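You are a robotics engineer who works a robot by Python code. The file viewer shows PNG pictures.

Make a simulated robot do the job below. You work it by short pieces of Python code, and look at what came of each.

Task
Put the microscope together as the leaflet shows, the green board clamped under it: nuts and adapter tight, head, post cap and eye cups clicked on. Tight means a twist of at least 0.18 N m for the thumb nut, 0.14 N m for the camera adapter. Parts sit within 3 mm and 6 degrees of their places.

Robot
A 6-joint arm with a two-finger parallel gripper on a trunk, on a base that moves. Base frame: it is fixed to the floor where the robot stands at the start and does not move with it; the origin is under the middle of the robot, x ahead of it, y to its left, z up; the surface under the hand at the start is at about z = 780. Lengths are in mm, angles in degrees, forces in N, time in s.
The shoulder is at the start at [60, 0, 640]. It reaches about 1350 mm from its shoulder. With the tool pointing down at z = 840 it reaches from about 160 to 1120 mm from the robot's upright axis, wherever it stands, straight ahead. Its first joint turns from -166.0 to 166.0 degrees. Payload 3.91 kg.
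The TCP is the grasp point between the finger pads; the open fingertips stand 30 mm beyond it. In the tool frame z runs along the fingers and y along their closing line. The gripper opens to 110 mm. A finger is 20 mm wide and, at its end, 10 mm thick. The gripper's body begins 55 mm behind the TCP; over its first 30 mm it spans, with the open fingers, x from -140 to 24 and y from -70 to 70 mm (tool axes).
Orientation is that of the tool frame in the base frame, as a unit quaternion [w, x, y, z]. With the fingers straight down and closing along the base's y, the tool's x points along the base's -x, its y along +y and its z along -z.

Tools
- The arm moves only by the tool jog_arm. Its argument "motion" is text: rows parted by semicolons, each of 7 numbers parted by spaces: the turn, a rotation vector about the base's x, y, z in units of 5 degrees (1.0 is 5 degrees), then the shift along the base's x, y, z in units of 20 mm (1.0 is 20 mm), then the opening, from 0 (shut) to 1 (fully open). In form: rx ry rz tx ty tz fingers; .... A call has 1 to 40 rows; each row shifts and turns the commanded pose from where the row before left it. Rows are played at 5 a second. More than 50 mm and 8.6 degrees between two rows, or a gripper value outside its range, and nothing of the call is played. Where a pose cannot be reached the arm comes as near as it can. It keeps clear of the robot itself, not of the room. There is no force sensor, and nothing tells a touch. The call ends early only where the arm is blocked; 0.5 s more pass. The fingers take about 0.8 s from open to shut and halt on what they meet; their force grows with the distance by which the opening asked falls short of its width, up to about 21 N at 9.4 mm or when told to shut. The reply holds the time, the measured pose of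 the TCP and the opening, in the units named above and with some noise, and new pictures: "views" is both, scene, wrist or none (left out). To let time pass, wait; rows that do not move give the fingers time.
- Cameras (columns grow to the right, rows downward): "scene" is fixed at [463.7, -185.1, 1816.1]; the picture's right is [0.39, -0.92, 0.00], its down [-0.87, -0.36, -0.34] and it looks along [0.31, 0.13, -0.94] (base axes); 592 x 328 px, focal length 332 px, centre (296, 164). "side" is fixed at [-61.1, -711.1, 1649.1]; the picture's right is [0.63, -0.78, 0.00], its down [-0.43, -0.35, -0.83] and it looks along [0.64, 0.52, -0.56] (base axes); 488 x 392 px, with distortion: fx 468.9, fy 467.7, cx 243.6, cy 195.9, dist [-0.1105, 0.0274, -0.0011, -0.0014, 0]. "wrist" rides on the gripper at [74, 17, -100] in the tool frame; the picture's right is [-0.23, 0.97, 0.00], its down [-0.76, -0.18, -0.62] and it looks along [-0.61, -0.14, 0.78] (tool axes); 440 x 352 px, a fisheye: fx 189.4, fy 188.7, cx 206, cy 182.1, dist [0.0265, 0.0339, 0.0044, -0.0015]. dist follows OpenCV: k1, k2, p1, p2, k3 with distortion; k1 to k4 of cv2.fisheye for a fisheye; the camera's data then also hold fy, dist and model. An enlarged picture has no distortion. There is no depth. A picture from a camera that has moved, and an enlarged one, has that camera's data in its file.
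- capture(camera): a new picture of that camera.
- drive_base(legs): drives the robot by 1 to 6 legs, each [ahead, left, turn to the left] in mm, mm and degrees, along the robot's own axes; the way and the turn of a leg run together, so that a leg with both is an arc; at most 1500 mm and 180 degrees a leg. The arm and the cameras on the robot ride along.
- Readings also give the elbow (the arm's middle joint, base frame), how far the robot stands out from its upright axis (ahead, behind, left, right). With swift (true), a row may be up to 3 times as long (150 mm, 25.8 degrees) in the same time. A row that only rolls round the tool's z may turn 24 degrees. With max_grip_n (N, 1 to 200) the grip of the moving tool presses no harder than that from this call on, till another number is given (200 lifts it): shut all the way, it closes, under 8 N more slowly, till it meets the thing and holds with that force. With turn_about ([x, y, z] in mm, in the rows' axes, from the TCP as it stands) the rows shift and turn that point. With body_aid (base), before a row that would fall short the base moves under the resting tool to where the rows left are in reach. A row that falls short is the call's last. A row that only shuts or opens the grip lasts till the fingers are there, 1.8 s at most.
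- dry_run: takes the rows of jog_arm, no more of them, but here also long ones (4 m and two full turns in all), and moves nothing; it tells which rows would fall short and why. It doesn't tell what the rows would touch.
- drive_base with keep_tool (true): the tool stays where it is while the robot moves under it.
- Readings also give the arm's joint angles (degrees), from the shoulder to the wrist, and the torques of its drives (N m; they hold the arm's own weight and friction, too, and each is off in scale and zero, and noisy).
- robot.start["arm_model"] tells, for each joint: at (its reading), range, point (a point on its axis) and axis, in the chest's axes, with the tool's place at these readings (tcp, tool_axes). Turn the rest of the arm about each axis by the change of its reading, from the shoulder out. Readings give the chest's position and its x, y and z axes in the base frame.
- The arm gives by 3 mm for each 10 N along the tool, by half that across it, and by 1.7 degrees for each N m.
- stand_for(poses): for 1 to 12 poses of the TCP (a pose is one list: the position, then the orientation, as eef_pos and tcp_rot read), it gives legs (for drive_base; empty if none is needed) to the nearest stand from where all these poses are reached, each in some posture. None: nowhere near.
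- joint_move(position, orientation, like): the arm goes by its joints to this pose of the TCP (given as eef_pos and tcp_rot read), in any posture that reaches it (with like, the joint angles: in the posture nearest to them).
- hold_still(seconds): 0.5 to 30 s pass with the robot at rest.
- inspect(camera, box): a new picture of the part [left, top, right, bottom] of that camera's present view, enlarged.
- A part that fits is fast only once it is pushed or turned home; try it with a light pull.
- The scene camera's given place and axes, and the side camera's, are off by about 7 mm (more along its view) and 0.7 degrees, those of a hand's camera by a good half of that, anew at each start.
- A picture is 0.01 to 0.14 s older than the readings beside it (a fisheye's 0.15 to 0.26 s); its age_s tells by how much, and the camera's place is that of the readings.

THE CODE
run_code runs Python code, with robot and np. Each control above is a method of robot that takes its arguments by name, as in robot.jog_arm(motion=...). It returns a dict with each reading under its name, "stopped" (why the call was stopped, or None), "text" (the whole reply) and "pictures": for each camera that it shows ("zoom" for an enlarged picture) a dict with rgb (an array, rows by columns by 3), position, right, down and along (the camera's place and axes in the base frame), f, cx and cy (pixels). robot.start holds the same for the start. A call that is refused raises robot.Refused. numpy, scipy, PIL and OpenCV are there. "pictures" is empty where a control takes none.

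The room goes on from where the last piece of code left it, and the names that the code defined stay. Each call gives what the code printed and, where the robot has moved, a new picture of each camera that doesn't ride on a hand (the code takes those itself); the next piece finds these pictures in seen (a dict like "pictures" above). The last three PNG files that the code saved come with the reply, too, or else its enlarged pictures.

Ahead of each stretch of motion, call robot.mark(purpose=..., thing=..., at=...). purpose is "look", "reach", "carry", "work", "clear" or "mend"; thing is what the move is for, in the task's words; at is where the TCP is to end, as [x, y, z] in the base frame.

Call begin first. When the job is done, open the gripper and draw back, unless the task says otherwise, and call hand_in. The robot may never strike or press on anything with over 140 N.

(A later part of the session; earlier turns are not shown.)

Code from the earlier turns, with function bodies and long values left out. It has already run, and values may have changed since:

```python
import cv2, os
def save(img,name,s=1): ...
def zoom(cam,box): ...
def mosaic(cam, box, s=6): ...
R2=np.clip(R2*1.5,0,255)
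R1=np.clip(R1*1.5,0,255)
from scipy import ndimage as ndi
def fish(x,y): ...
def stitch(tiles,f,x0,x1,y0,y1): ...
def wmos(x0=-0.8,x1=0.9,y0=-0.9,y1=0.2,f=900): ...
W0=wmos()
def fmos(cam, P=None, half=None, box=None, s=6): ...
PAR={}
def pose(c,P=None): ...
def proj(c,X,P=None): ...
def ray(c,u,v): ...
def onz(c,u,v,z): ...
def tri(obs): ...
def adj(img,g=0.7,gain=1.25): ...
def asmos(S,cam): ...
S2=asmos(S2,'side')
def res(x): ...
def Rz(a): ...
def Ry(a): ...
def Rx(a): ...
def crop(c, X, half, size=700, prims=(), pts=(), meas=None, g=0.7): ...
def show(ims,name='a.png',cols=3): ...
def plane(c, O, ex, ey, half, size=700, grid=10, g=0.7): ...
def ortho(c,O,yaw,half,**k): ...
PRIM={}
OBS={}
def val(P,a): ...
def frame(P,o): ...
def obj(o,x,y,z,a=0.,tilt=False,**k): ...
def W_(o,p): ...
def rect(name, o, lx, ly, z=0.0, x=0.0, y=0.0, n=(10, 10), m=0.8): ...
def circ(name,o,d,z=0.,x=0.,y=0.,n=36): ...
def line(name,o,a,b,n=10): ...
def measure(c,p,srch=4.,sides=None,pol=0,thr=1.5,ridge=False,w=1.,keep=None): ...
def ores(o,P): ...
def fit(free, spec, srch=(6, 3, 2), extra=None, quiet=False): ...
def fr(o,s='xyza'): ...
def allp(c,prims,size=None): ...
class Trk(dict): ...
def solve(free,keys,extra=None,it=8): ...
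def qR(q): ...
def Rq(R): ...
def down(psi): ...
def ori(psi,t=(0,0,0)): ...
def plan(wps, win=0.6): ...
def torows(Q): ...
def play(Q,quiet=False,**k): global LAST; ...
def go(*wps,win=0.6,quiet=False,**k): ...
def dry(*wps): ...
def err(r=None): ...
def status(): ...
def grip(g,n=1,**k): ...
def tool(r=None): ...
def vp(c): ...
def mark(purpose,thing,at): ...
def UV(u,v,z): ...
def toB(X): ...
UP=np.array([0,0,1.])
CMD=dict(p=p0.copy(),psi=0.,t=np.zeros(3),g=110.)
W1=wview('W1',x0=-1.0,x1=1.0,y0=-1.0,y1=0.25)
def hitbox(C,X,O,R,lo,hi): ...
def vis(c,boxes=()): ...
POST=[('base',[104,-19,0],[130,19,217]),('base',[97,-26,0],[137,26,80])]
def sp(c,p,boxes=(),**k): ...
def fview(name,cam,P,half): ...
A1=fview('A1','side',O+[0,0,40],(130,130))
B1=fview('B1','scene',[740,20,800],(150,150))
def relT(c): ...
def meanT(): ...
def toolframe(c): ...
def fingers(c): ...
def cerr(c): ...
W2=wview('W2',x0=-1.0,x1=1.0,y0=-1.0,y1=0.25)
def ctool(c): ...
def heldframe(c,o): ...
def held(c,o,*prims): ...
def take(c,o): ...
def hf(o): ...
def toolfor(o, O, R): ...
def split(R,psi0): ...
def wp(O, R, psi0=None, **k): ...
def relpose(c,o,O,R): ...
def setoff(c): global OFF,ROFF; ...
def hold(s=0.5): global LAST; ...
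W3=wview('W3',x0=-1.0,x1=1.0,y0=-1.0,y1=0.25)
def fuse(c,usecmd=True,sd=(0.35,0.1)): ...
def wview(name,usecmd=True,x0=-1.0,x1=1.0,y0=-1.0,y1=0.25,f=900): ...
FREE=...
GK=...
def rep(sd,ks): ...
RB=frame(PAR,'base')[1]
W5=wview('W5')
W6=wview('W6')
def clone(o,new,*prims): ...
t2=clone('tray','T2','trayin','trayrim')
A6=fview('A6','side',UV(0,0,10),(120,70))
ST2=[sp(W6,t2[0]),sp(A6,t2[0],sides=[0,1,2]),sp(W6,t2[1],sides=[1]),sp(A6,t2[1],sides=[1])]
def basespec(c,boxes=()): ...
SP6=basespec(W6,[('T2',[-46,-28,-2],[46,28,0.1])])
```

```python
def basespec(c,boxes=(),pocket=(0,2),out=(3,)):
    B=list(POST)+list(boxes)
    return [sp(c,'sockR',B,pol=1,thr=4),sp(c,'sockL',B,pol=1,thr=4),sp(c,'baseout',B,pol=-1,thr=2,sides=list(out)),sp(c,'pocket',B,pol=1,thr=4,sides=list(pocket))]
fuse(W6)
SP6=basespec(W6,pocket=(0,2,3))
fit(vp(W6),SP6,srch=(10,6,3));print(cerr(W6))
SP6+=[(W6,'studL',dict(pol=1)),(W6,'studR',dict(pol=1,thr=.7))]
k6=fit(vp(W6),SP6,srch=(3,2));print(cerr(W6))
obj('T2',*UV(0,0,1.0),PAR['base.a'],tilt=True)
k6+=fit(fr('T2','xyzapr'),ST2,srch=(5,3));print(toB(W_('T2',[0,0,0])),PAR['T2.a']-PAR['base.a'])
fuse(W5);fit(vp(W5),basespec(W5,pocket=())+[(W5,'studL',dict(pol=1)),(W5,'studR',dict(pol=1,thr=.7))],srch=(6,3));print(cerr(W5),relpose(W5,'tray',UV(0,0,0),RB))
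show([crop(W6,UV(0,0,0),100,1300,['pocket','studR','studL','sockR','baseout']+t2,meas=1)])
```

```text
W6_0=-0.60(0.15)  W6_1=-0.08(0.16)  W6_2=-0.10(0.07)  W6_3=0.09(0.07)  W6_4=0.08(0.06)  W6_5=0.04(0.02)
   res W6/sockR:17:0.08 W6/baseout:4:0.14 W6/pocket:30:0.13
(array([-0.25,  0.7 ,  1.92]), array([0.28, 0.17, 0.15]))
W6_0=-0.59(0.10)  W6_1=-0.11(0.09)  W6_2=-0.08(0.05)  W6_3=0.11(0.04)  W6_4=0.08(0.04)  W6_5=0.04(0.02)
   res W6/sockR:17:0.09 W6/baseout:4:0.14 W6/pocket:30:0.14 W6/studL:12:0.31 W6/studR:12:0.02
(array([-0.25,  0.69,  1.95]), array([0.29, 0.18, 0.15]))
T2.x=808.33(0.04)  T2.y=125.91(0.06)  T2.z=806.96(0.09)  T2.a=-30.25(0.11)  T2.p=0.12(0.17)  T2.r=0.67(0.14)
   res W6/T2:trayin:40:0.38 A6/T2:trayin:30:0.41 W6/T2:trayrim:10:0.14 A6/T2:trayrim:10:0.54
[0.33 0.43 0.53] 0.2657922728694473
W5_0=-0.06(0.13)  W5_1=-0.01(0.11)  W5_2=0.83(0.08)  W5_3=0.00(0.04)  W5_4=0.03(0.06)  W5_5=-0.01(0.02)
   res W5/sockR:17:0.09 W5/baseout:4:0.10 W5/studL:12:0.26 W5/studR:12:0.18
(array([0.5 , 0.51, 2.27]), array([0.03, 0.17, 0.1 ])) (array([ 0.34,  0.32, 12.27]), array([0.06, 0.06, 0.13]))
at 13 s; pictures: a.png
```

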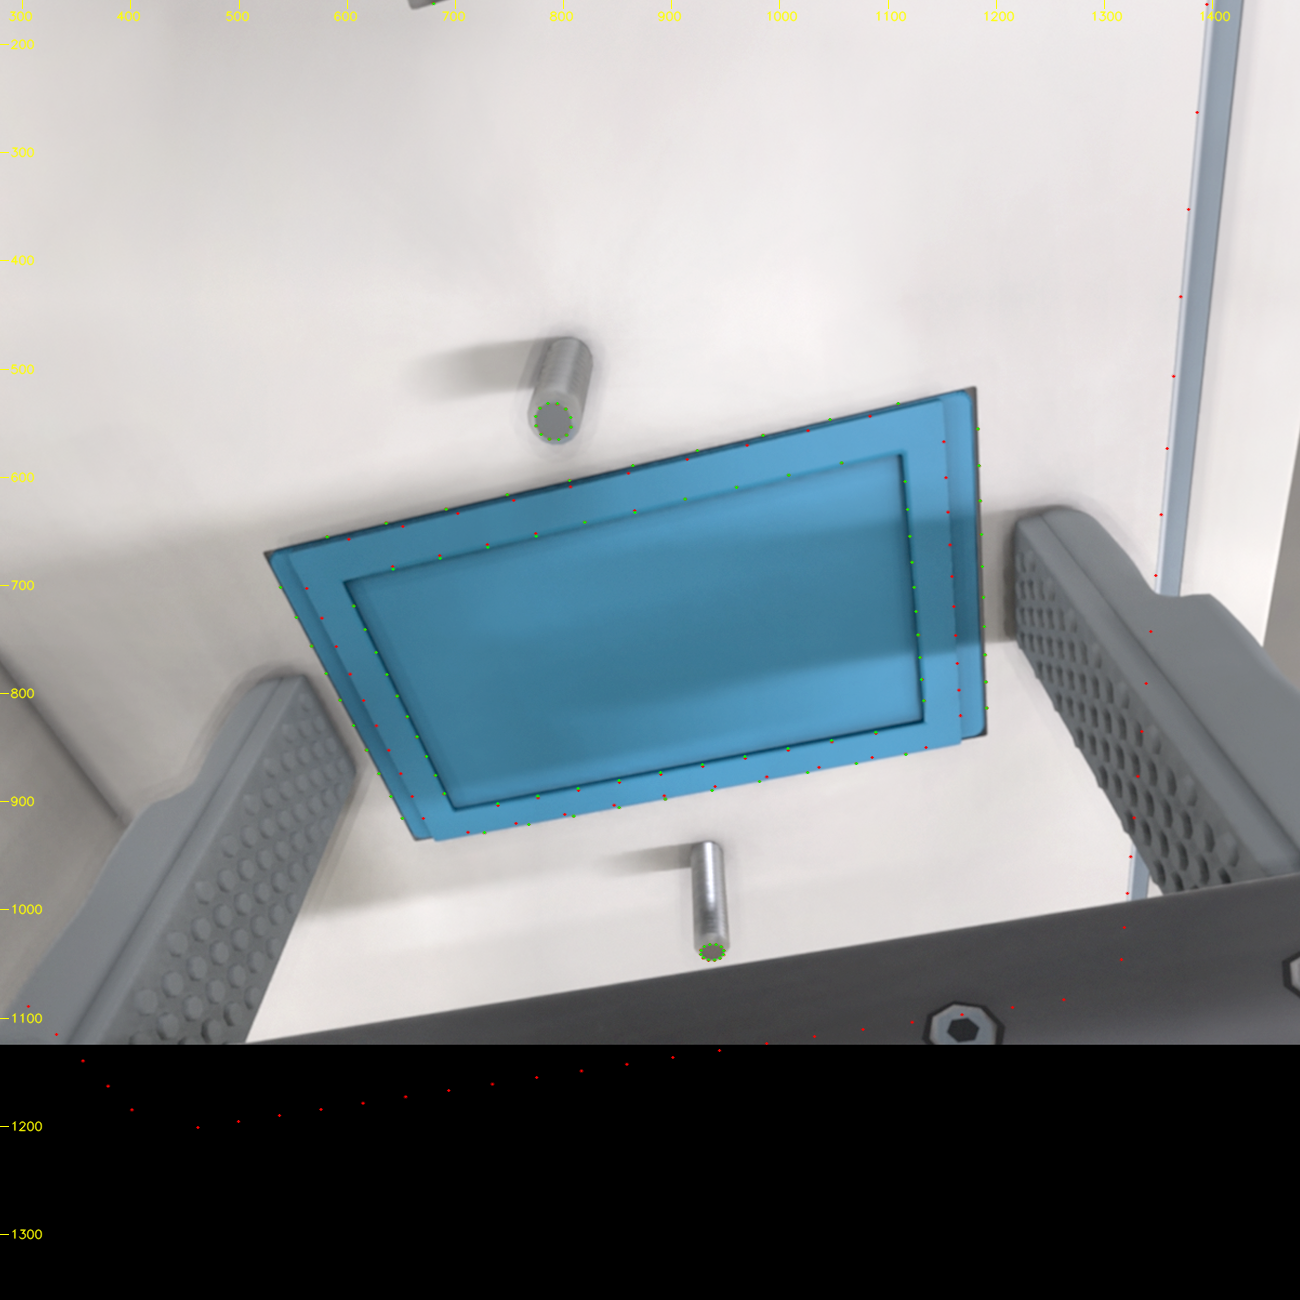

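```python
PAR['T2.p']=PAR['T2.r']=0.;fit(fr('T2'),ST2,srch=(3,));print(toB(W_('T2',[0,0,0])),PAR['T2.a']-PAR['base.a'])
GK|=set(k6)
OFF=np.array([-0.2,0.3,1.5]);ROFF=np.array([0.1,0.,0.05])
tg=W_('pcb',[0,0,-1.6-1.0+30]);w=wp(tg,down(PAR['pcb.a']+90),v=80)
mark('reach','green board',tg)
go(dict(p=CMD['p']+35*UP,v=130),dict(w,p=w['p']+45*UP,g=90,v=190),dict(w,g=87))
W7=wview('W7')
fit(vp(W7),[sp(W7,'matline',ridge=True,thr=3)]+[sp(W7,p) for p in ['can','chip','cl1out','cl1hole','cup1in']]+[sp(W7,'pcbout',sides=[1])],srch=(10,6,3));print(cerr(W7))
print('tips rel board top',ctool(W7)[0]-30*UP-W_('pcb',[0,0,0]))
A7=fview('A7','side',W_('pcb',[0,0,10]),(100,65));f7=fingers(W7)
show([crop(W7,W_('pcb',[0,0,0]),75,1000,['pcbout','can','chip']+f7),crop(A7,W_('pcb',[0,0,0]),60,1000,['pcbout']+f7)])
```

```text
T2.x=808.41(0.04)  T2.y=126.09(0.05)  T2.z=806.95(0.08)  T2.a=-30.22(0.08)
   res W6/T2:trayin:40:0.38 A6/T2:trayin:30:0.53 W6/T2:trayrim:10:0.30 A6/T2:trayrim:10:0.83
[0.31 0.63 0.52] 0.3007925936525453
t=16.8 pos=[666.1, -56.7, 822.6] psi=59.4 err=[0.96 0.25 1.98] rot=[-0.01  0.2   0.3 ] gap=86.5 tq=[-0.65, -29.26, -0.97, -16.36, 0.37, 0.1, -0.07] j=[5.3, 4.5, 0.0, 111.3, -0.2, 64.2, -64.9]
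W7_0=-0.03(0.11)  W7_1=-0.20(0.09)  W7_2=0.24(0.07)  W7_3=0.01(0.04)  W7_4=0.12(0.05)  W7_5=0.09(0.02)
   res W7/matline:5:0.21 W7/can:22:0.75 W7/chip:20:0.10 W7/cl1out:20:0.11 W7/cl1hole:12:1.57 W7/cup1in:36:0.60 W7/pcbout:10:0.15
(array([ 0.04, -0.23,  2.3 ]), array([-0.03,  0.25,  0.3 ]))
tips rel board top [ 0.24 -0.53 -1.8 ]
at 17 s; pictures: scene, side, a.png
```

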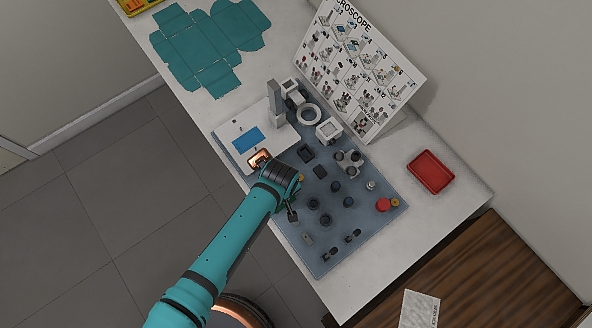

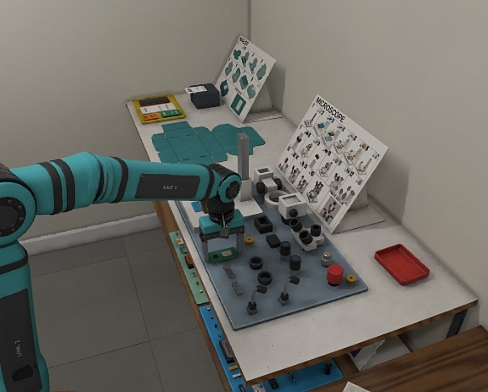

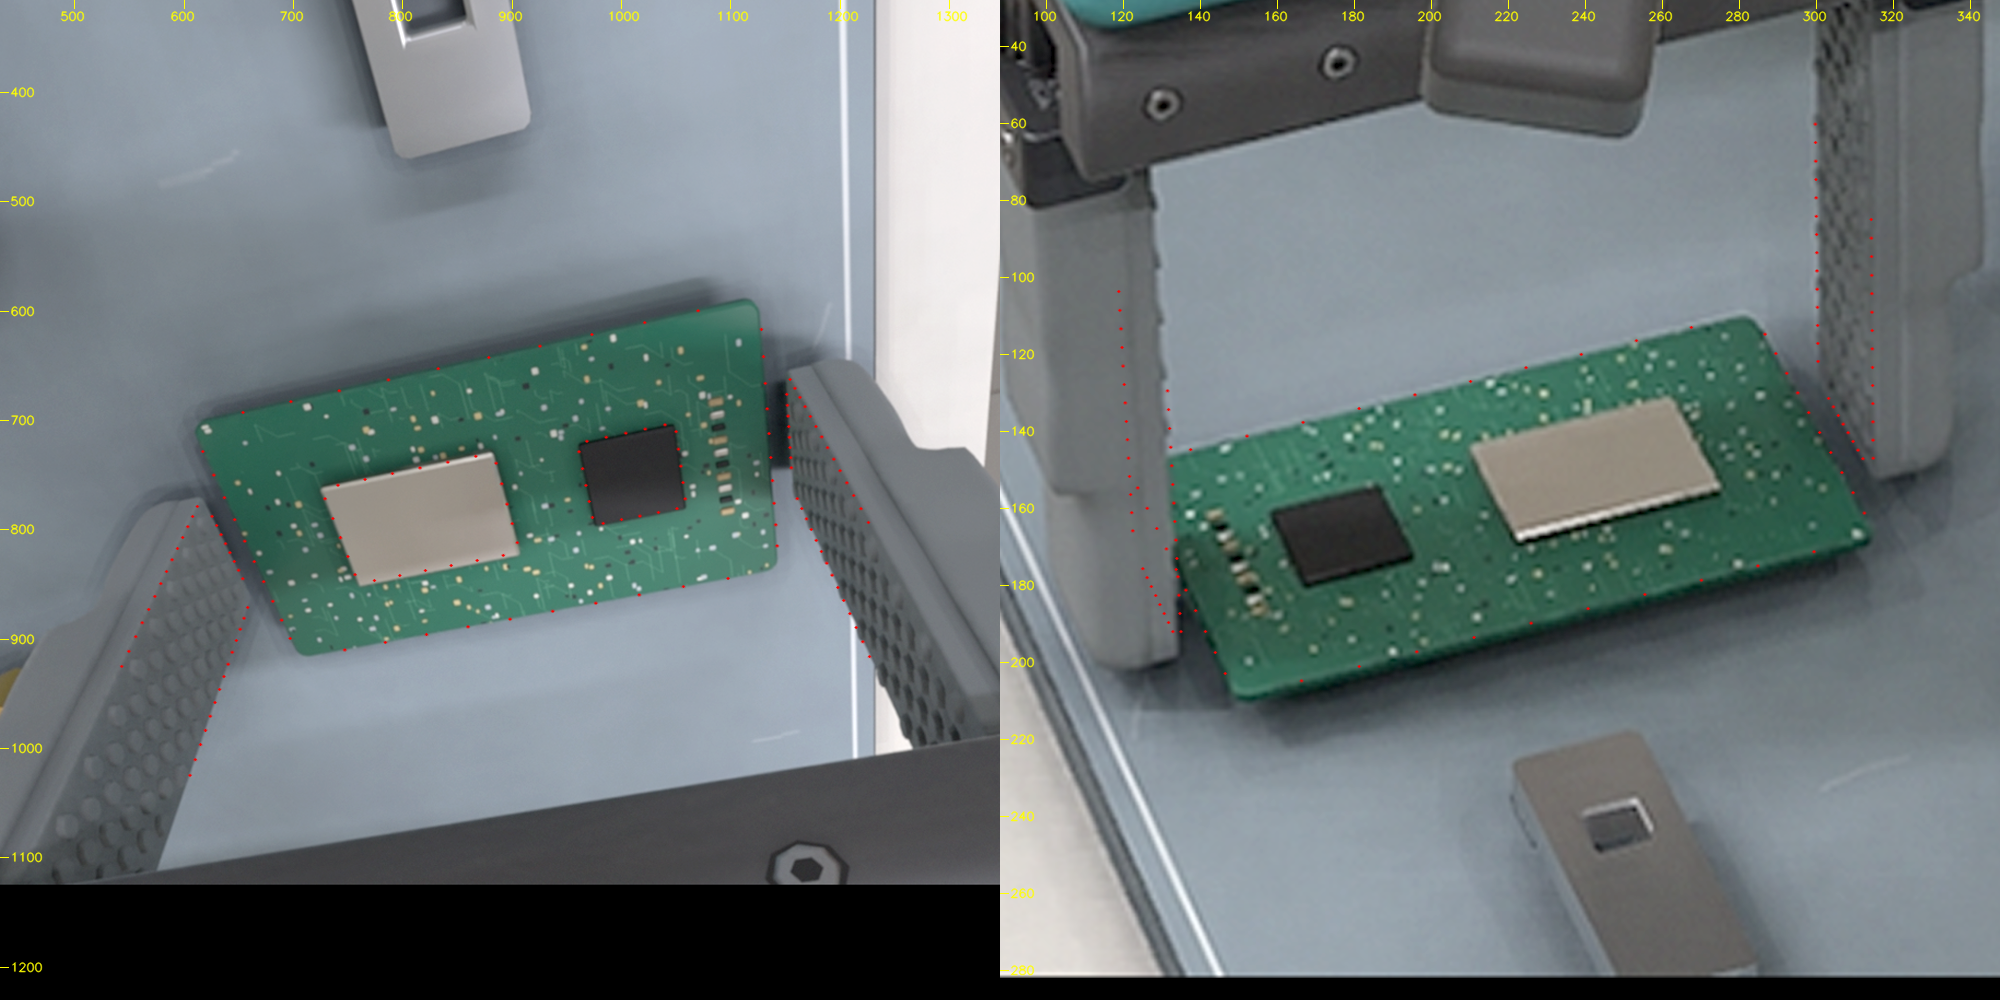

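```python
go(dict(p=CMD['p']+[-0.1,0.3,-1.0],psi=CMD['psi']-0.15,T=0.2),win=0.2,quiet=True)
grip(0)
W8=wview('W8')
fit(vp(W8),[sp(W8,'matline',ridge=True,thr=3)]+[sp(W8,p) for p in ['cl1out','cup1in']],srch=(10,6,3));print(cerr(W8))
take(W8,'pcb');h8=held(W8,'pcb','pcbout','can','chip')
def pcbspec(c,h): return [(c,h[0],dict(sides=[1,3])),(c,h[1],dict(sides=[0,1,2])),(c,h[2],{})]
fit(fr('pcbH','xya'),pcbspec(W8,h8),srch=(8,4,3));print([round(PAR[k],2) for k in hf('pcb')])
RT=Rz(PAR['base.a']+0.15);cen=UV(0.3,0.3,0)
O,R=toolfor('pcb',cen+(0.8+7.5)*UP,RT);OFF=np.array([0,0.6,1.6]);ROFF=np.array([0.05,0.16,0])
mark('carry','green board',O-4*UP)
w=wp(O,R,v=80)
go(dict(p=CMD['p']+50*UP,v=130),dict(w,p=w['p']+33*UP,v=170),w)
W9=wview('W9');h9=held(W9,'pcb','pcbout','can','chip')
fit(vp(W9),basespec(W9,pocket=(0,2,3))+[(W9,'studL',dict(pol=1)),(W9,'studR',dict(pol=1,thr=.7))],srch=(10,6,3));print(cerr(W9))
A9=fview('A9','side',UV(0,0,10),(120,70))
fit(hf('pcb'),pcbspec(W9,h9)+[(A9,h9[0],dict(sides=[1])),(A9,h9[1],dict(sides=[0,1])),(A9,h9[2],dict(sides=[0,1]))],srch=(5,3));print(relpose(W9,'pcb',cen,RT))
show([crop(W9,UV(0,0,0),65,1000,h9+t2[:1]),crop(A9,UV(0,0,0),65,1000,h9+t2[:1])])
```

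```text
t=18.8 pos=[666.0, -57.4, 821.2] psi=59.3 err=[ 0.96 -0.75  1.58] rot=[ 0.04  0.1  -0.11] gap=79.3 tq=[-0.62, -29.69, -1.24, -16.99, 0.36, 0.08, -0.06] j=[5.3, 4.5, 0.0, 111.4, -0.1, 64.0, -64.4]
W8_0=0.04(0.13)  W8_1=0.14(0.16)  W8_2=0.63(0.07)  W8_3=0.09(0.07)  W8_4=0.10(0.06)  W8_5=-0.01(0.03)
   res W8/matline:4:0.33 W8/cl1out:20:0.14 W8/cup1in:36:0.54
(array([0.17, 0.23, 2.4 ]), array([ 0.15,  0.19, -0.08]))
pcbH.x=0.38(0.03)  pcbH.y=-0.18(0.03)  pcbH.a=-89.51(0.08)
   res W8/W8:pcbout:20:0.55 W8/W8:can:9:0.69 W8/W8:chip:20:0.44
[0.38, -0.18, -27.3, -89.51, np.float64(-0.19), np.float64(0.06)]
t=22.1 pos=[807.5, 125.0, 841.8] psi=59.1 err=[-0.48  0.05  1.37] rot=[-0.05  0.07  0.03] gap=79.3 tq=[-0.56, -43.31, -1.32, -17.55, 0.37, -0.01, -0.14] j=[-9.5, 17.6, 0.0, 92.0, -0.1, 70.3, -49.6]
W9_0=0.05(0.12)  W9_1=0.27(0.10)  W9_2=1.27(0.06)  W9_3=0.02(0.04)  W9_4=0.03(0.05)  W9_5=0.02(0.02)
   res W9/sockR:20:0.18 W9/baseout:5:0.15 W9/pocket:16:0.13 W9/studL:12:0.27 W9/studR:12:0.16
(array([-0.5 ,  0.87,  2.8 ]), array([-0.02,  0.09,  0.06]))
pcbH.x=-0.57(0.09)  pcbH.y=-0.11(0.03)  pcbH.z=-25.85(0.15)  pcbH.a=-90.10(0.17)  pcbH.p=-1.26(0.28)  pcbH.r=0.54(0.19)
   res W9/W9:pcbout:20:0.12 W9/W9:can:10:0.26 W9/W9:chip:20:0.68 A9/W9:pcbout:10:1.04 A9/W9:can:11:0.29 A9/W9:chip:10:0.04
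(array([-0.6 , -0.99, 10.96]), array([ 0.45, -1.17, -0.52]))
at 22 s; pictures: scene, side, a.png
```

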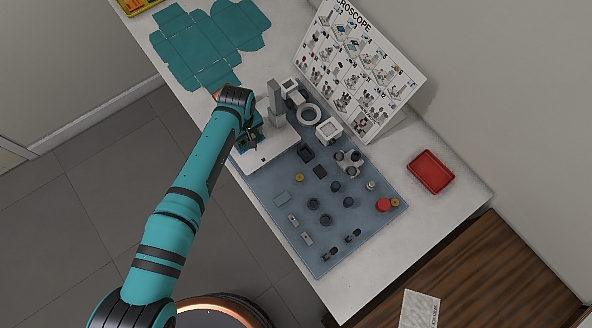

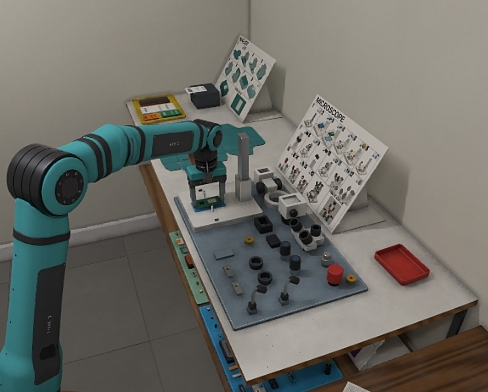

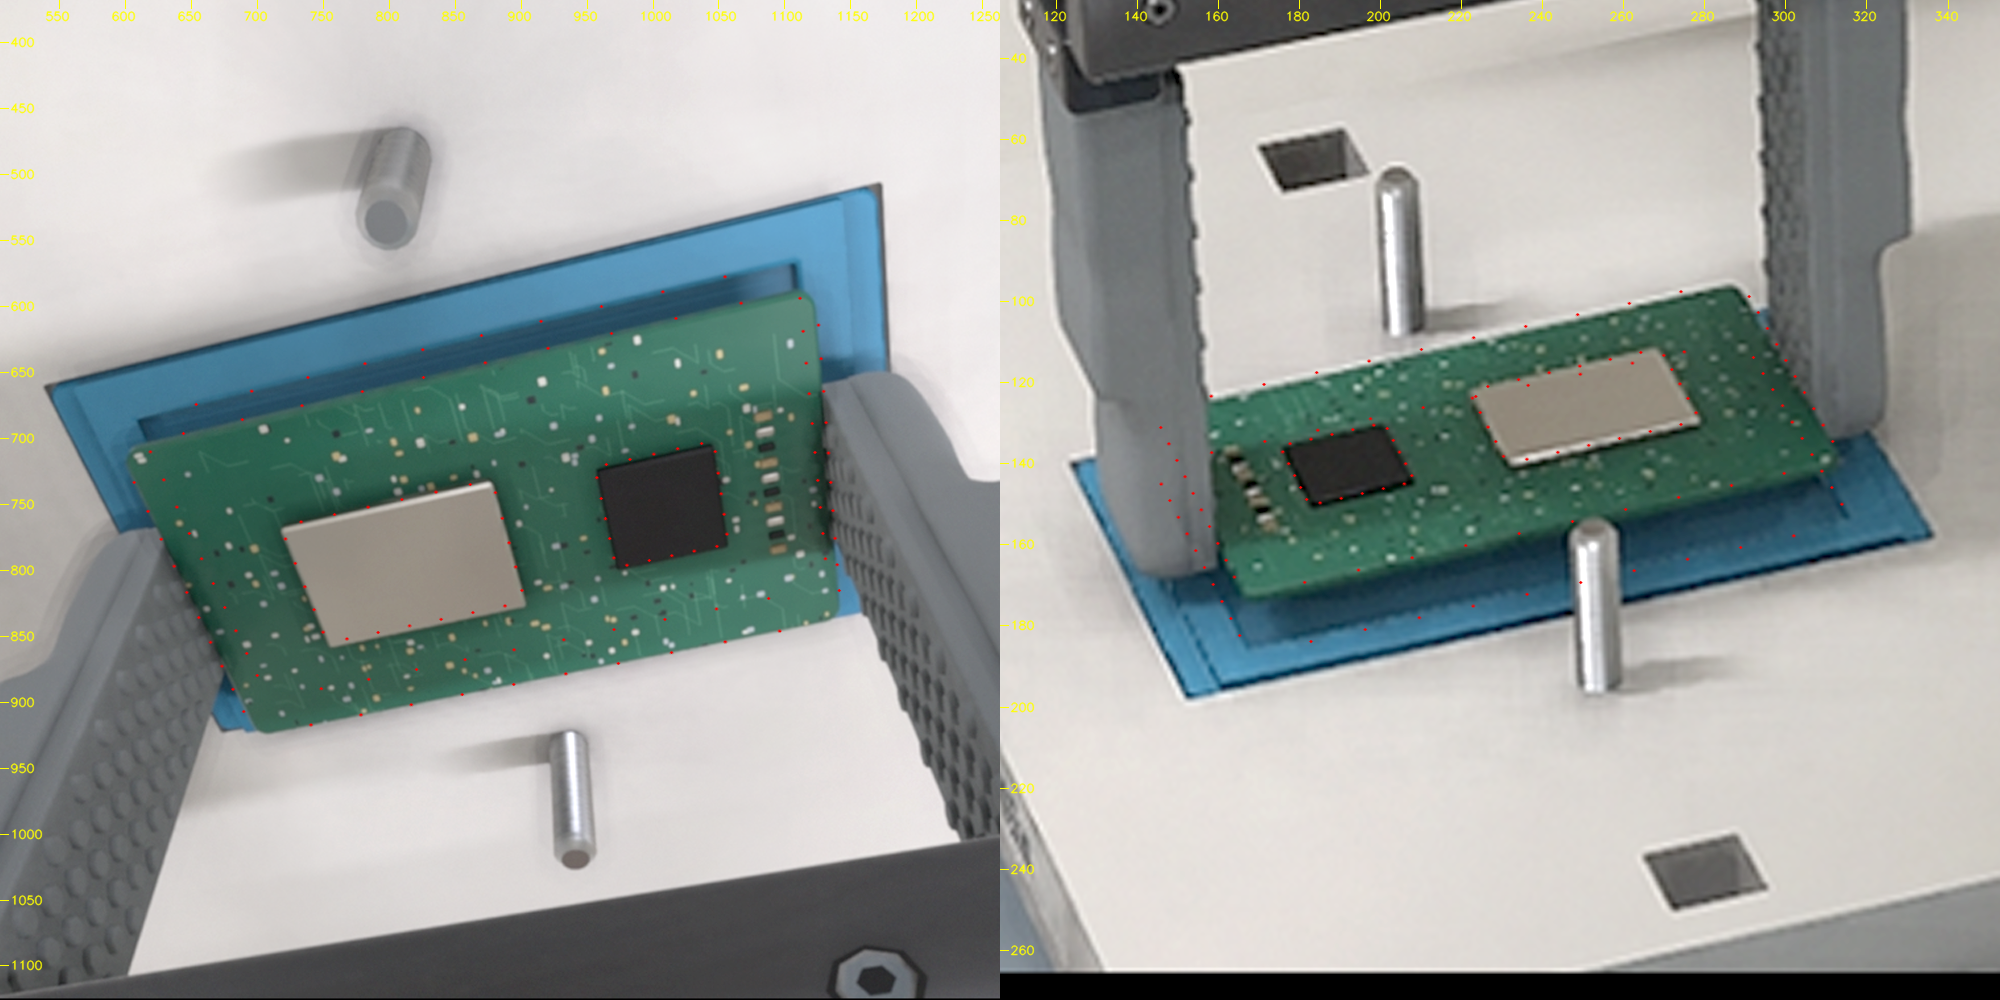

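```python
lib9=r'''
def points(name,o,L):
    L=np.array(L,float)
    def f(P):
        O,R=frame(P,o);return O+L@R.T,np.tile(R[:,0],(len(L),1))
    f.side=np.zeros(len(L),int);PRIM[name]=f
def patch(c,X,ex,ey,half,res):
    s=np.arange(-half,half+1)*res;A,B=np.meshgrid(s,s);uv=proj(c,(X+A[...,None]*ex+B[...,None]*ey).reshape(-1,3)).reshape(len(s),len(s),2).astype(np.float32)
    H,W=c['rgb'].shape[:2]
    if uv.min()<1 or uv[...,0].max()>W-2 or uv[...,1].max()>H-2: return None
    if '_g' not in c: c['_g']=(255*(c['rgb']/255.)**0.6).astype(np.float32)
    return cv2.remap(c['_g'],uv[...,0],uv[...,1],cv2.INTER_LINEAR).mean(2)
def texm(cr,pr,Rr,c,p,Rc,half=4.,srch=2.,res=0.15,blur=0.2,mn=0.7,w=1.):
    Xr=PRIM[pr](PAR)[0];X=PRIM[p](PAR)[0];h=int(half/res);s=int(srch/res);I=[];U=[];N=[]
    for i in range(len(X)):
        a=patch(cr,Xr[i],Rr[:,0],Rr[:,1],h,res);b=patch(c,X[i],Rc[:,0],Rc[:,1],h+s,res)
        if a is None or b is None: continue
        a=ndi.gaussian_filter(a,blur/res)-ndi.gaussian_filter(a,1.5/res);b=ndi.gaussian_filter(b,0.15/res)-ndi.gaussian_filter(b,1.5/res)
        m=cv2.matchTemplate(b,a,cv2.TM_CCOEFF_NORMED);y,x=np.unravel_index(m.argmax(),m.shape)
        if m.max()<mn or min(x,y)==0 or max(x,y)==2*s: continue
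        q=lambda a,b,c:0.5*(a-c)/(a-2*b+c)
        dx=(x+q(*m[y,x-1:x+2])-s)*res;dy=(y+q(*m[y-1:y+2,x])-s)*res;uv=proj(c,X[i]+dx*Rc[:,0]+dy*Rc[:,1])[0]
        I+=[i,i];U+=[uv,uv];N+=[(1,0),(0,1)]
    key=(c['name'],p);OBS.pop(key,None)
    if I: OBS[key]=dict(c=c,p=p,i=np.array(I),uv=np.array(U),n=np.array(N,float),w=w)
    return key
def resid(keys,thr=0): print(' '.join(f"{k[0]}/{k[1]}:{len(OBS[k]['i'])}:{np.median(np.abs(ores(OBS[k],PAR))):.2f}" for k in sorted(keys) if k in OBS and np.median(np.abs(ores(OBS[k],PAR)))>thr))
def keysof(*names): return {k for k in OBS if k[0] in names}
'''
exec(lib9)
L=[(x,y,0) for x in np.arange(-34,35,7.55) for y in(-17,-13.5,13.5,17)]+[(x,y,0) for x in(-33,-7,31,35) for y in(-7,0,7)]
points('pcbtex','pcb',L);Rp=frame(PAR,'pcb')[1]
kk=[texm(W2,'pcbtex',Rp,c,'pcbtex',Rp,blur=b) for c,b in((W1,.15),(W2,.15),(W7,.15),(S2,.35),(W0,.45),(B1,.4),(A7,.35))]
t8=held(W8,'pcb','pcbtex')[0];t9=held(W9,'pcb','pcbtex')[0]
kk+=[texm(W2,'pcbtex',Rp,c,t,heldframe(cw,'pcb')(PAR)[1],blur=b) for c,cw,t,b in((W8,W8,t8,.15),(W9,W9,t9,.15),(A9,W9,t9,.35))]
resid(kk)
kk+=[measure(W7,p,srch=4) for p in f7 if 'front' not in p]+[measure(A7,'W7fMtip',srch=2),measure(A1,'W1fMtip',srch=2)]
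GK|=set(kk)|{k for k in keysof('W7','W8','W9') if k[1] in('matline','cl1out','cup1in','sockR','baseout','pocket','studL','studR')}|{('W7','pcbout')}
GK-={k for k in GK if k[1] in('can','chip') or k[1].startswith('T2')}|{('W3','baseout'),('W1','baseout')}
FREE=[k for k in dict.fromkeys(FREE+vp(W6)+vp(W7)+vp(W8)+vp(W9)+hf('tray')+hf('pcb')) if k not in 'pcb.cz pcb.cl pcb.cw pcb.ks pcb.kz'.split()]
sd=solve(FREE,GK);rep(sd,['wrist','base','f.','mat','pcb']);resid(GK,0.35)
for c in (W1,W2,W3,W6,W7,W8,W9): print(c['name'],cerr(c),np.array([PAR[k] for k in vp(c)]))
fit(fr('T2'),ST2+[(W9,t2[0],dict(sides=[3]))],srch=(3,));print(toB(W_('T2',[0,0,0])),PAR['T2.a']-PAR['base.a'])
print(relpose(W9,'pcb',*frame(PAR,'T2')))
```

```text
A7/pcbtex:84:0.29 A9/W9:pcbtex:62:0.18 B1/pcbtex:94:0.13 S2/pcbtex:86:0.28 W0/pcbtex:96:0.22 W1/pcbtex:96:0.13 W2/pcbtex:94:0.04 W7/pcbtex:94:0.96 W8/W8:pcbtex:94:1.85 W9/W9:pcbtex:90:1.84
wrist0=1.67(0.13)  wrist1=0.98(0.11)  wrist2=-0.52(0.24)  wrist3=0.10(0.04)  wrist4=0.39(0.05)  wrist5=0.16(0.03)  mat.x=798.15(0.23)  mat.y=-81.98(0.21)  mat.z=786.52(0.28)  mat.a=-30.54(0.05)  mat.l=362.36(0.21)  mat.w=588.36(0.34)  base.x=808.04(0.20)  base.y=125.64(0.20)  base.z=806.66(0.27)  base.a=-30.55(0.05)  base.pl=100.53(0.08)  base.pw=56.87(0.12)  base.sv=86.24(0.07)  base.ss=12.49(0.02)  base.ptz=220.00(0.19)  base.ptx=117.48(0.19)  base.pa=23.71(0.15)  base.pb=36.31(0.19)  pcb.x=664.78(0.19)  pcb.y=-56.86(0.18)  pcb.z=795.12(0.26)  pcb.a=-30.54(0.05)  f.d=0.60(0.08)  f.w0=19.25(0.08)  f.w1=19.34(0.09)  base.l=220.46(0.19)  base.w=200.58(0.15)  base.ox=35.10(0.08)  base.tv=43.18(0.06)  base.tz=23.75(0.09)  base.td=3.87(0.03)  pcb.l=80.08(0.04)  pcb.w=44.04(0.05)  pcbH.x=-0.19(0.12)  pcbH.y=-0.05(0.04)  pcbH.z=-25.48(0.22)  pcbH.a=-89.87(0.06)  pcbH.p=-1.08(0.09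)  pcbH.r=0.16(0.12)
A3/W3:trayin:20:0.52 W0/nut1hole:16:0.51 W0/trayin:40:0.51 W3/pockends:5:0.41 W7/W7fPtip:8:0.73 W7/pcbout:10:1.51
W1 (array([0.73, 0.1 , 0.93]), array([ 0.02, -0.05,  0.16])) [ 0.6   0.17 -0.37 -0.03  0.02  0.01]
W2 (array([-0.2 ,  0.4 ,  1.33]), array([ 0.08, -0.04,  0.07])) [-0.08 -0.16 -0.22  0.02 -0.01 -0.02]
W3 (array([0.14, 0.81, 1.02]), array([-0.06,  0.07, -0.23])) [ 0.3  -0.08 -0.32 -0.03 -0.04 -0.05]
W6 (array([0.1 , 0.74, 1.59]), array([0.29, 0.12, 0.13])) [-0.35 -0.04 -0.48  0.1   0.02  0.03]
W7 (array([-0.03, -0.4 ,  1.98]), array([-0.08,  0.23,  0.28])) [-0.18 -0.27 -0.06 -0.04  0.09  0.07]
W8 (array([0.1 , 0.08, 2.1 ]), array([ 0.1 ,  0.15, -0.1 ])) [-0.13  0.1   0.33  0.04  0.06 -0.03]
W9 (array([-0.15,  0.91,  2.41]), array([-0.04,  0.05,  0.04])) [ 0.31  0.35  0.85  0.01 -0.01  0.  ]
T2.x=808.53(0.04)  T2.y=125.88(0.04)  T2.z=807.17(0.09)  T2.a=-29.96(0.06)
   res W6/T2:trayin:40:0.67 A6/T2:trayin:30:0.60 W6/T2:trayrim:10:0.72 A6/T2:trayrim:10:1.23 W9/T2:trayin:10:0.54
[0.3  0.45 0.5 ] 0.5925818061564634
(array([-0.57, -0.59, 10.2 ]), array([ 0.08, -1.03, -0.73]))
at 22 s; pictures: none, as the robot has not moved
```

```python
obj('T2',*UV(0.25,0.3,0.7),PAR['base.a']+0.1,tilt=True);OT,RT=frame(PAR,'T2')
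d,a=relpose(W9,'pcb',OT,RT);tipz=ctool(W9)[0][2]-30-OT[2];print(d,a,tipz)
go(dict(p=CMD['p']+RT@[-d[0],-d[1],0]*0.9-(tipz-0.9)*UP,psi=CMD['psi']-a[2],v=12),win=0.2)
W10=wview('W10');h10=held(W10,'pcb','pcbout','pcbtex')
fit(vp(W10),basespec(W10,pocket=(0,2,3))+[(W10,'studL',dict(pol=1)),(W10,'studR',dict(pol=1,thr=.7))],srch=(10,6,3));print(cerr(W10))
A10=fview('A10','side',UV(0,0,10),(120,70))
kk=[texm(W2,'pcbtex',Rp,c,h10[1],heldframe(W10,'pcb')(PAR)[1],blur=b) for c,b in((W10,.15),(A10,.35))];resid(kk)
print(relpose(W10,'pcb',OT,RT),ctool(W10)[0][2]-30-OT[2])
show([crop(W10,UV(40,-22,2),10,600,h10[:1]+t2[:1]),crop(W10,UV(-40,-22,2),10,600,h10[:1]+t2[:1]),crop(W10,UV(0,0,0),60,600,h10[:1]+t2[:1]),crop(A10,UV(40,-22,2),15,600,h10[:1]+t2[:1]),crop(A10,UV(-40,-22,2),15,600,h10[:1]+t2[:1]),crop(A10,UV(0,0,0),60,600,h10[:1]+t2[:1])])
```

```text
[-0.52 -0.44 10.  ] [ 0.08 -1.03 -0.24] 5.477375074214365
t=22.9 pos=[808.5, 125.5, 839.2] psi=59.4 err=[-0.08  0.44  3.35] rot=[-0.05  0.07 -0.2 ] gap=79.3 tq=[-1.27, -40.65, -1.3, -16.0, 0.28, -0.01, -0.05] j=[-9.6, 17.7, 0.0, 92.1, -0.1, 70.0, -49.6]
W10_0=-0.10(0.11)  W10_1=-0.04(0.09)  W10_2=0.03(0.06)  W10_3=-0.02(0.04)  W10_4=-0.02(0.05)  W10_5=-0.04(0.02)
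   res W10/sockR:17:0.09 W10/baseout:4:0.07 W10/pocket:16:0.06 W10/studL:12:0.21 W10/studR:12:0.11
(array([0.2 , 0.78, 3.  ]), array([-0.05, -0.  , -0.2 ]))
A10/W10:pcbtex:64:0.38 W10/W10:pcbtex:92:0.09
(array([0.34, 0.03, 6.02]), array([ 0.1 , -1.08, -0.24])) 1.4912407633227076
at 23 s; pictures: scene, side, a.png
```

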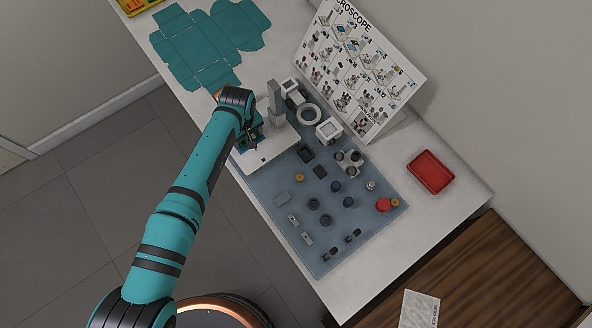

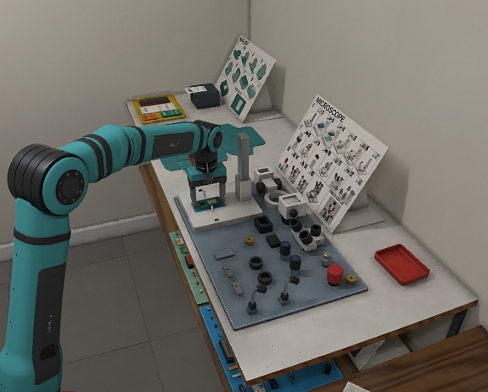

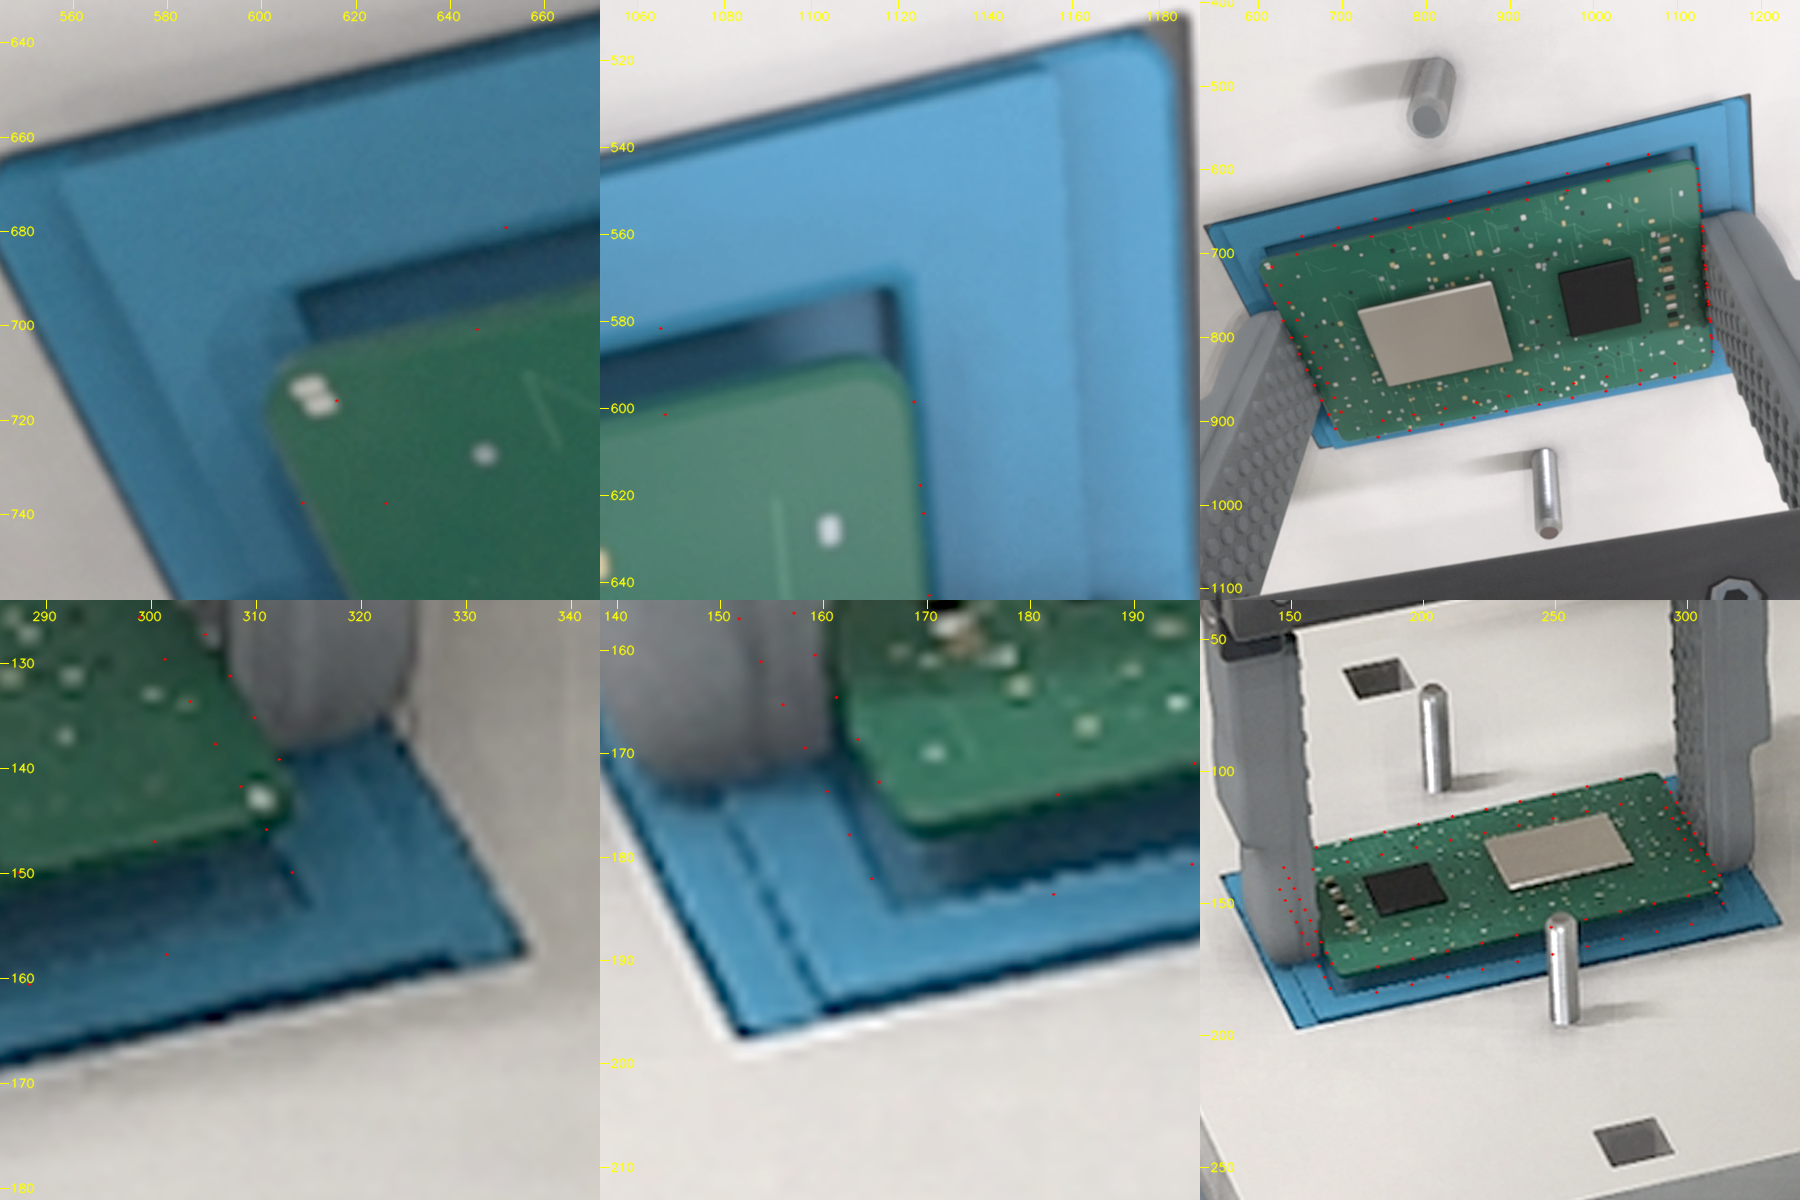

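```python
go(dict(p=CMD['p']+RT@[-0.25,0,0]+1.0*UP,psi=CMD['psi']+0.12,T=0.2),win=0.2,quiet=True)
mark('clear','green board',CMD['p']+40*UP)
grip(86,2)
W11=wview('W11')
fit(vp(W11),basespec(W11,pocket=(0,2,3))+[(W11,'studL',dict(pol=1)),(W11,'studR',dict(pol=1,thr=.7))],srch=(10,6,3));print(cerr(W11))
A11=fview('A11','side',UV(0,0,10),(120,70))
obj('P2',*UV(.25,.3,1.0),PAR['base.a'],tilt=True);p2=clone('pcb','P2','pcbout','pcbtex')
for it in range(2):
    kk=[texm(W2,'pcbtex',Rp,c,p2[1],frame(PAR,'P2')[1],blur=b) for c,b in((W11,.15),(A11,.35))];sd=solve(fr('P2','xyzapr'),kk)
resid(kk);rep(sd,['P2']);print(toB(W_('P2',[0,0,0])))
show([crop(W11,UV(0,0,0),60,1000),crop(A11,UV(0,0,0),60,1000)])
```

```text
t=24.4 pos=[808.6, 126.9, 837.3] psi=59.5 err=[0.23 1.71 0.45] rot=[-0.05  0.07 -0.01] gap=91.4 tq=[-1.11, -44.12, -1.15, -17.41, 0.49, 0.16, -0.16] j=[-9.6, 17.7, 0.0, 92.3, -0.1, 69.8, -49.9]
W11_0=-0.13(0.11)  W11_1=-0.34(0.09)  W11_2=-0.87(0.06)  W11_3=-0.01(0.04)  W11_4=-0.04(0.05)  W11_5=0.03(0.02)
   res W11/sockR:17:0.09 W11/baseout:4:0.06 W11/pocket:17:0.10 W11/studL:12:0.24 W11/studR:12:0.17
(array([0.01, 0.62, 0.63]), array([-0.03,  0.  ,  0.03]))
A11/P2:pcbtex:78:0.22 W11/P2:pcbtex:94:0.17
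P2.x=808.45(0.04)  P2.y=125.34(0.04)  P2.z=808.25(0.09)  P2.a=-30.47(0.06)  P2.p=0.13(0.12)  P2.r=-0.12(0.15)
[ 0.51 -0.05  1.58]
at 24 s; pictures: scene, side, a.png
```

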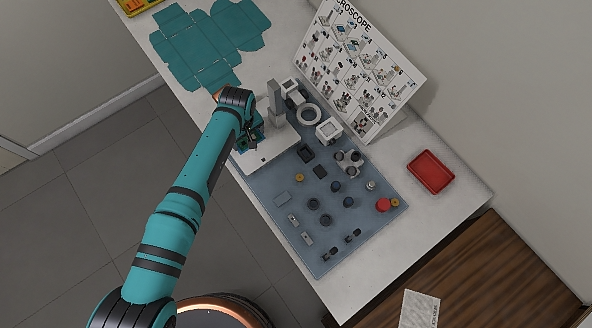

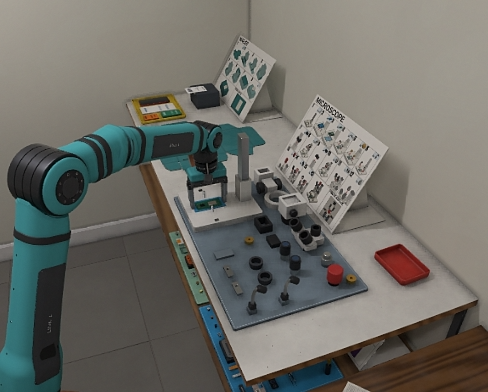

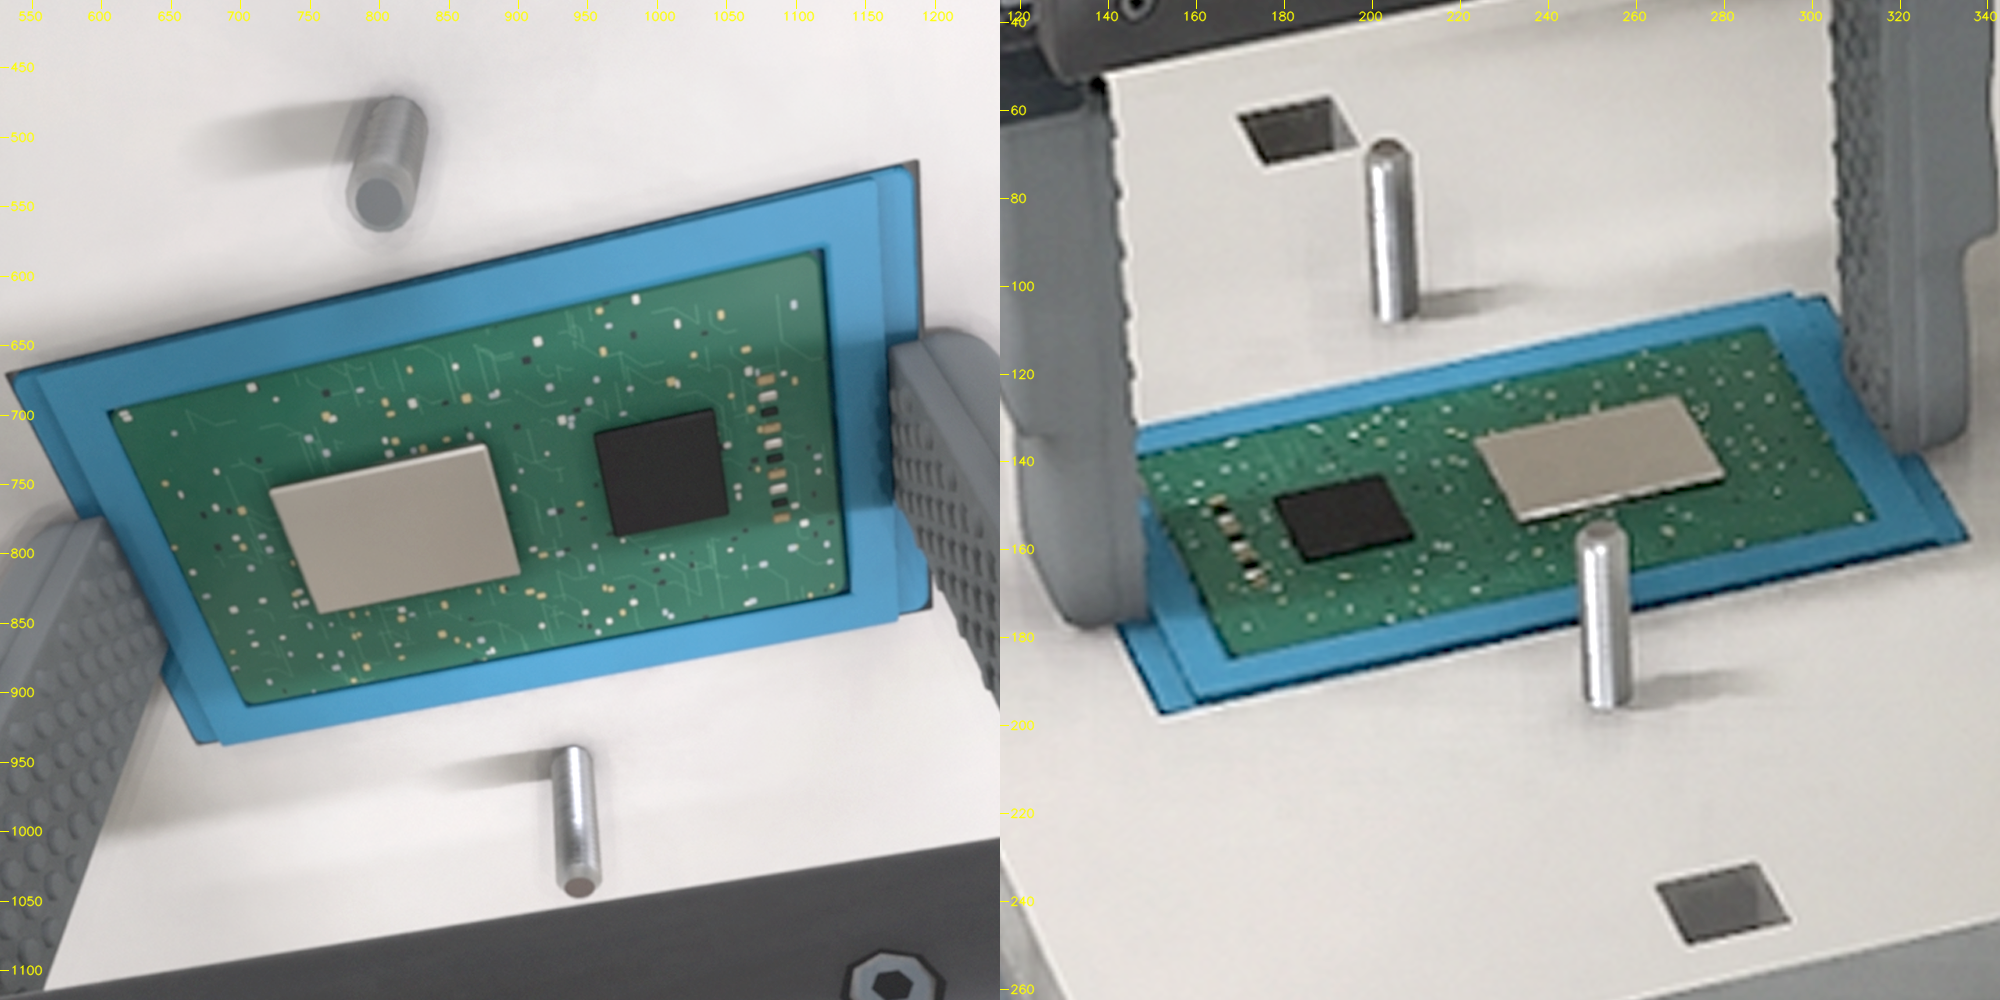

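```python
S3=fview('S3','side',[620,-160,810],(150,130));S4=fview('S4','scene',[760,-130,810],(330,290))
show([crop(S3,W_('cl1',[6,0,-5]),30,640),crop(S3,W_('cl2',[6,0,-5]),30,640),crop(W8,W_('cl1',[6,0,-5]),35,640),crop(S4,W_('cl1',[6,0,-5]),30,640),crop(W0,W_('cl1',[6,0,-5]),30,640),crop(W0,W_('cl2',[6,0,-5]),30,640)],'a.png')
r=np.asarray(R2).astype(np.uint8)
save(np.hstack([r[130:510,890:1470],np.asarray(R1).astype(np.uint8)[120:500,910:1490]]),'b.png',1.7)
print([round(PAR[k],2) for k in fr('cl1')+fr('cl2')+['mat.z','cl.l','cl.w','cl.o','cl.h']])
```

```text
[625.56, -108.72, 800.2, -120.54, 590.92, -167.44, 800.42, -120.43, 786.52, 42.15, 16.16, 6.05, 6.59]
at 24 s; pictures: a.png, b.png
```

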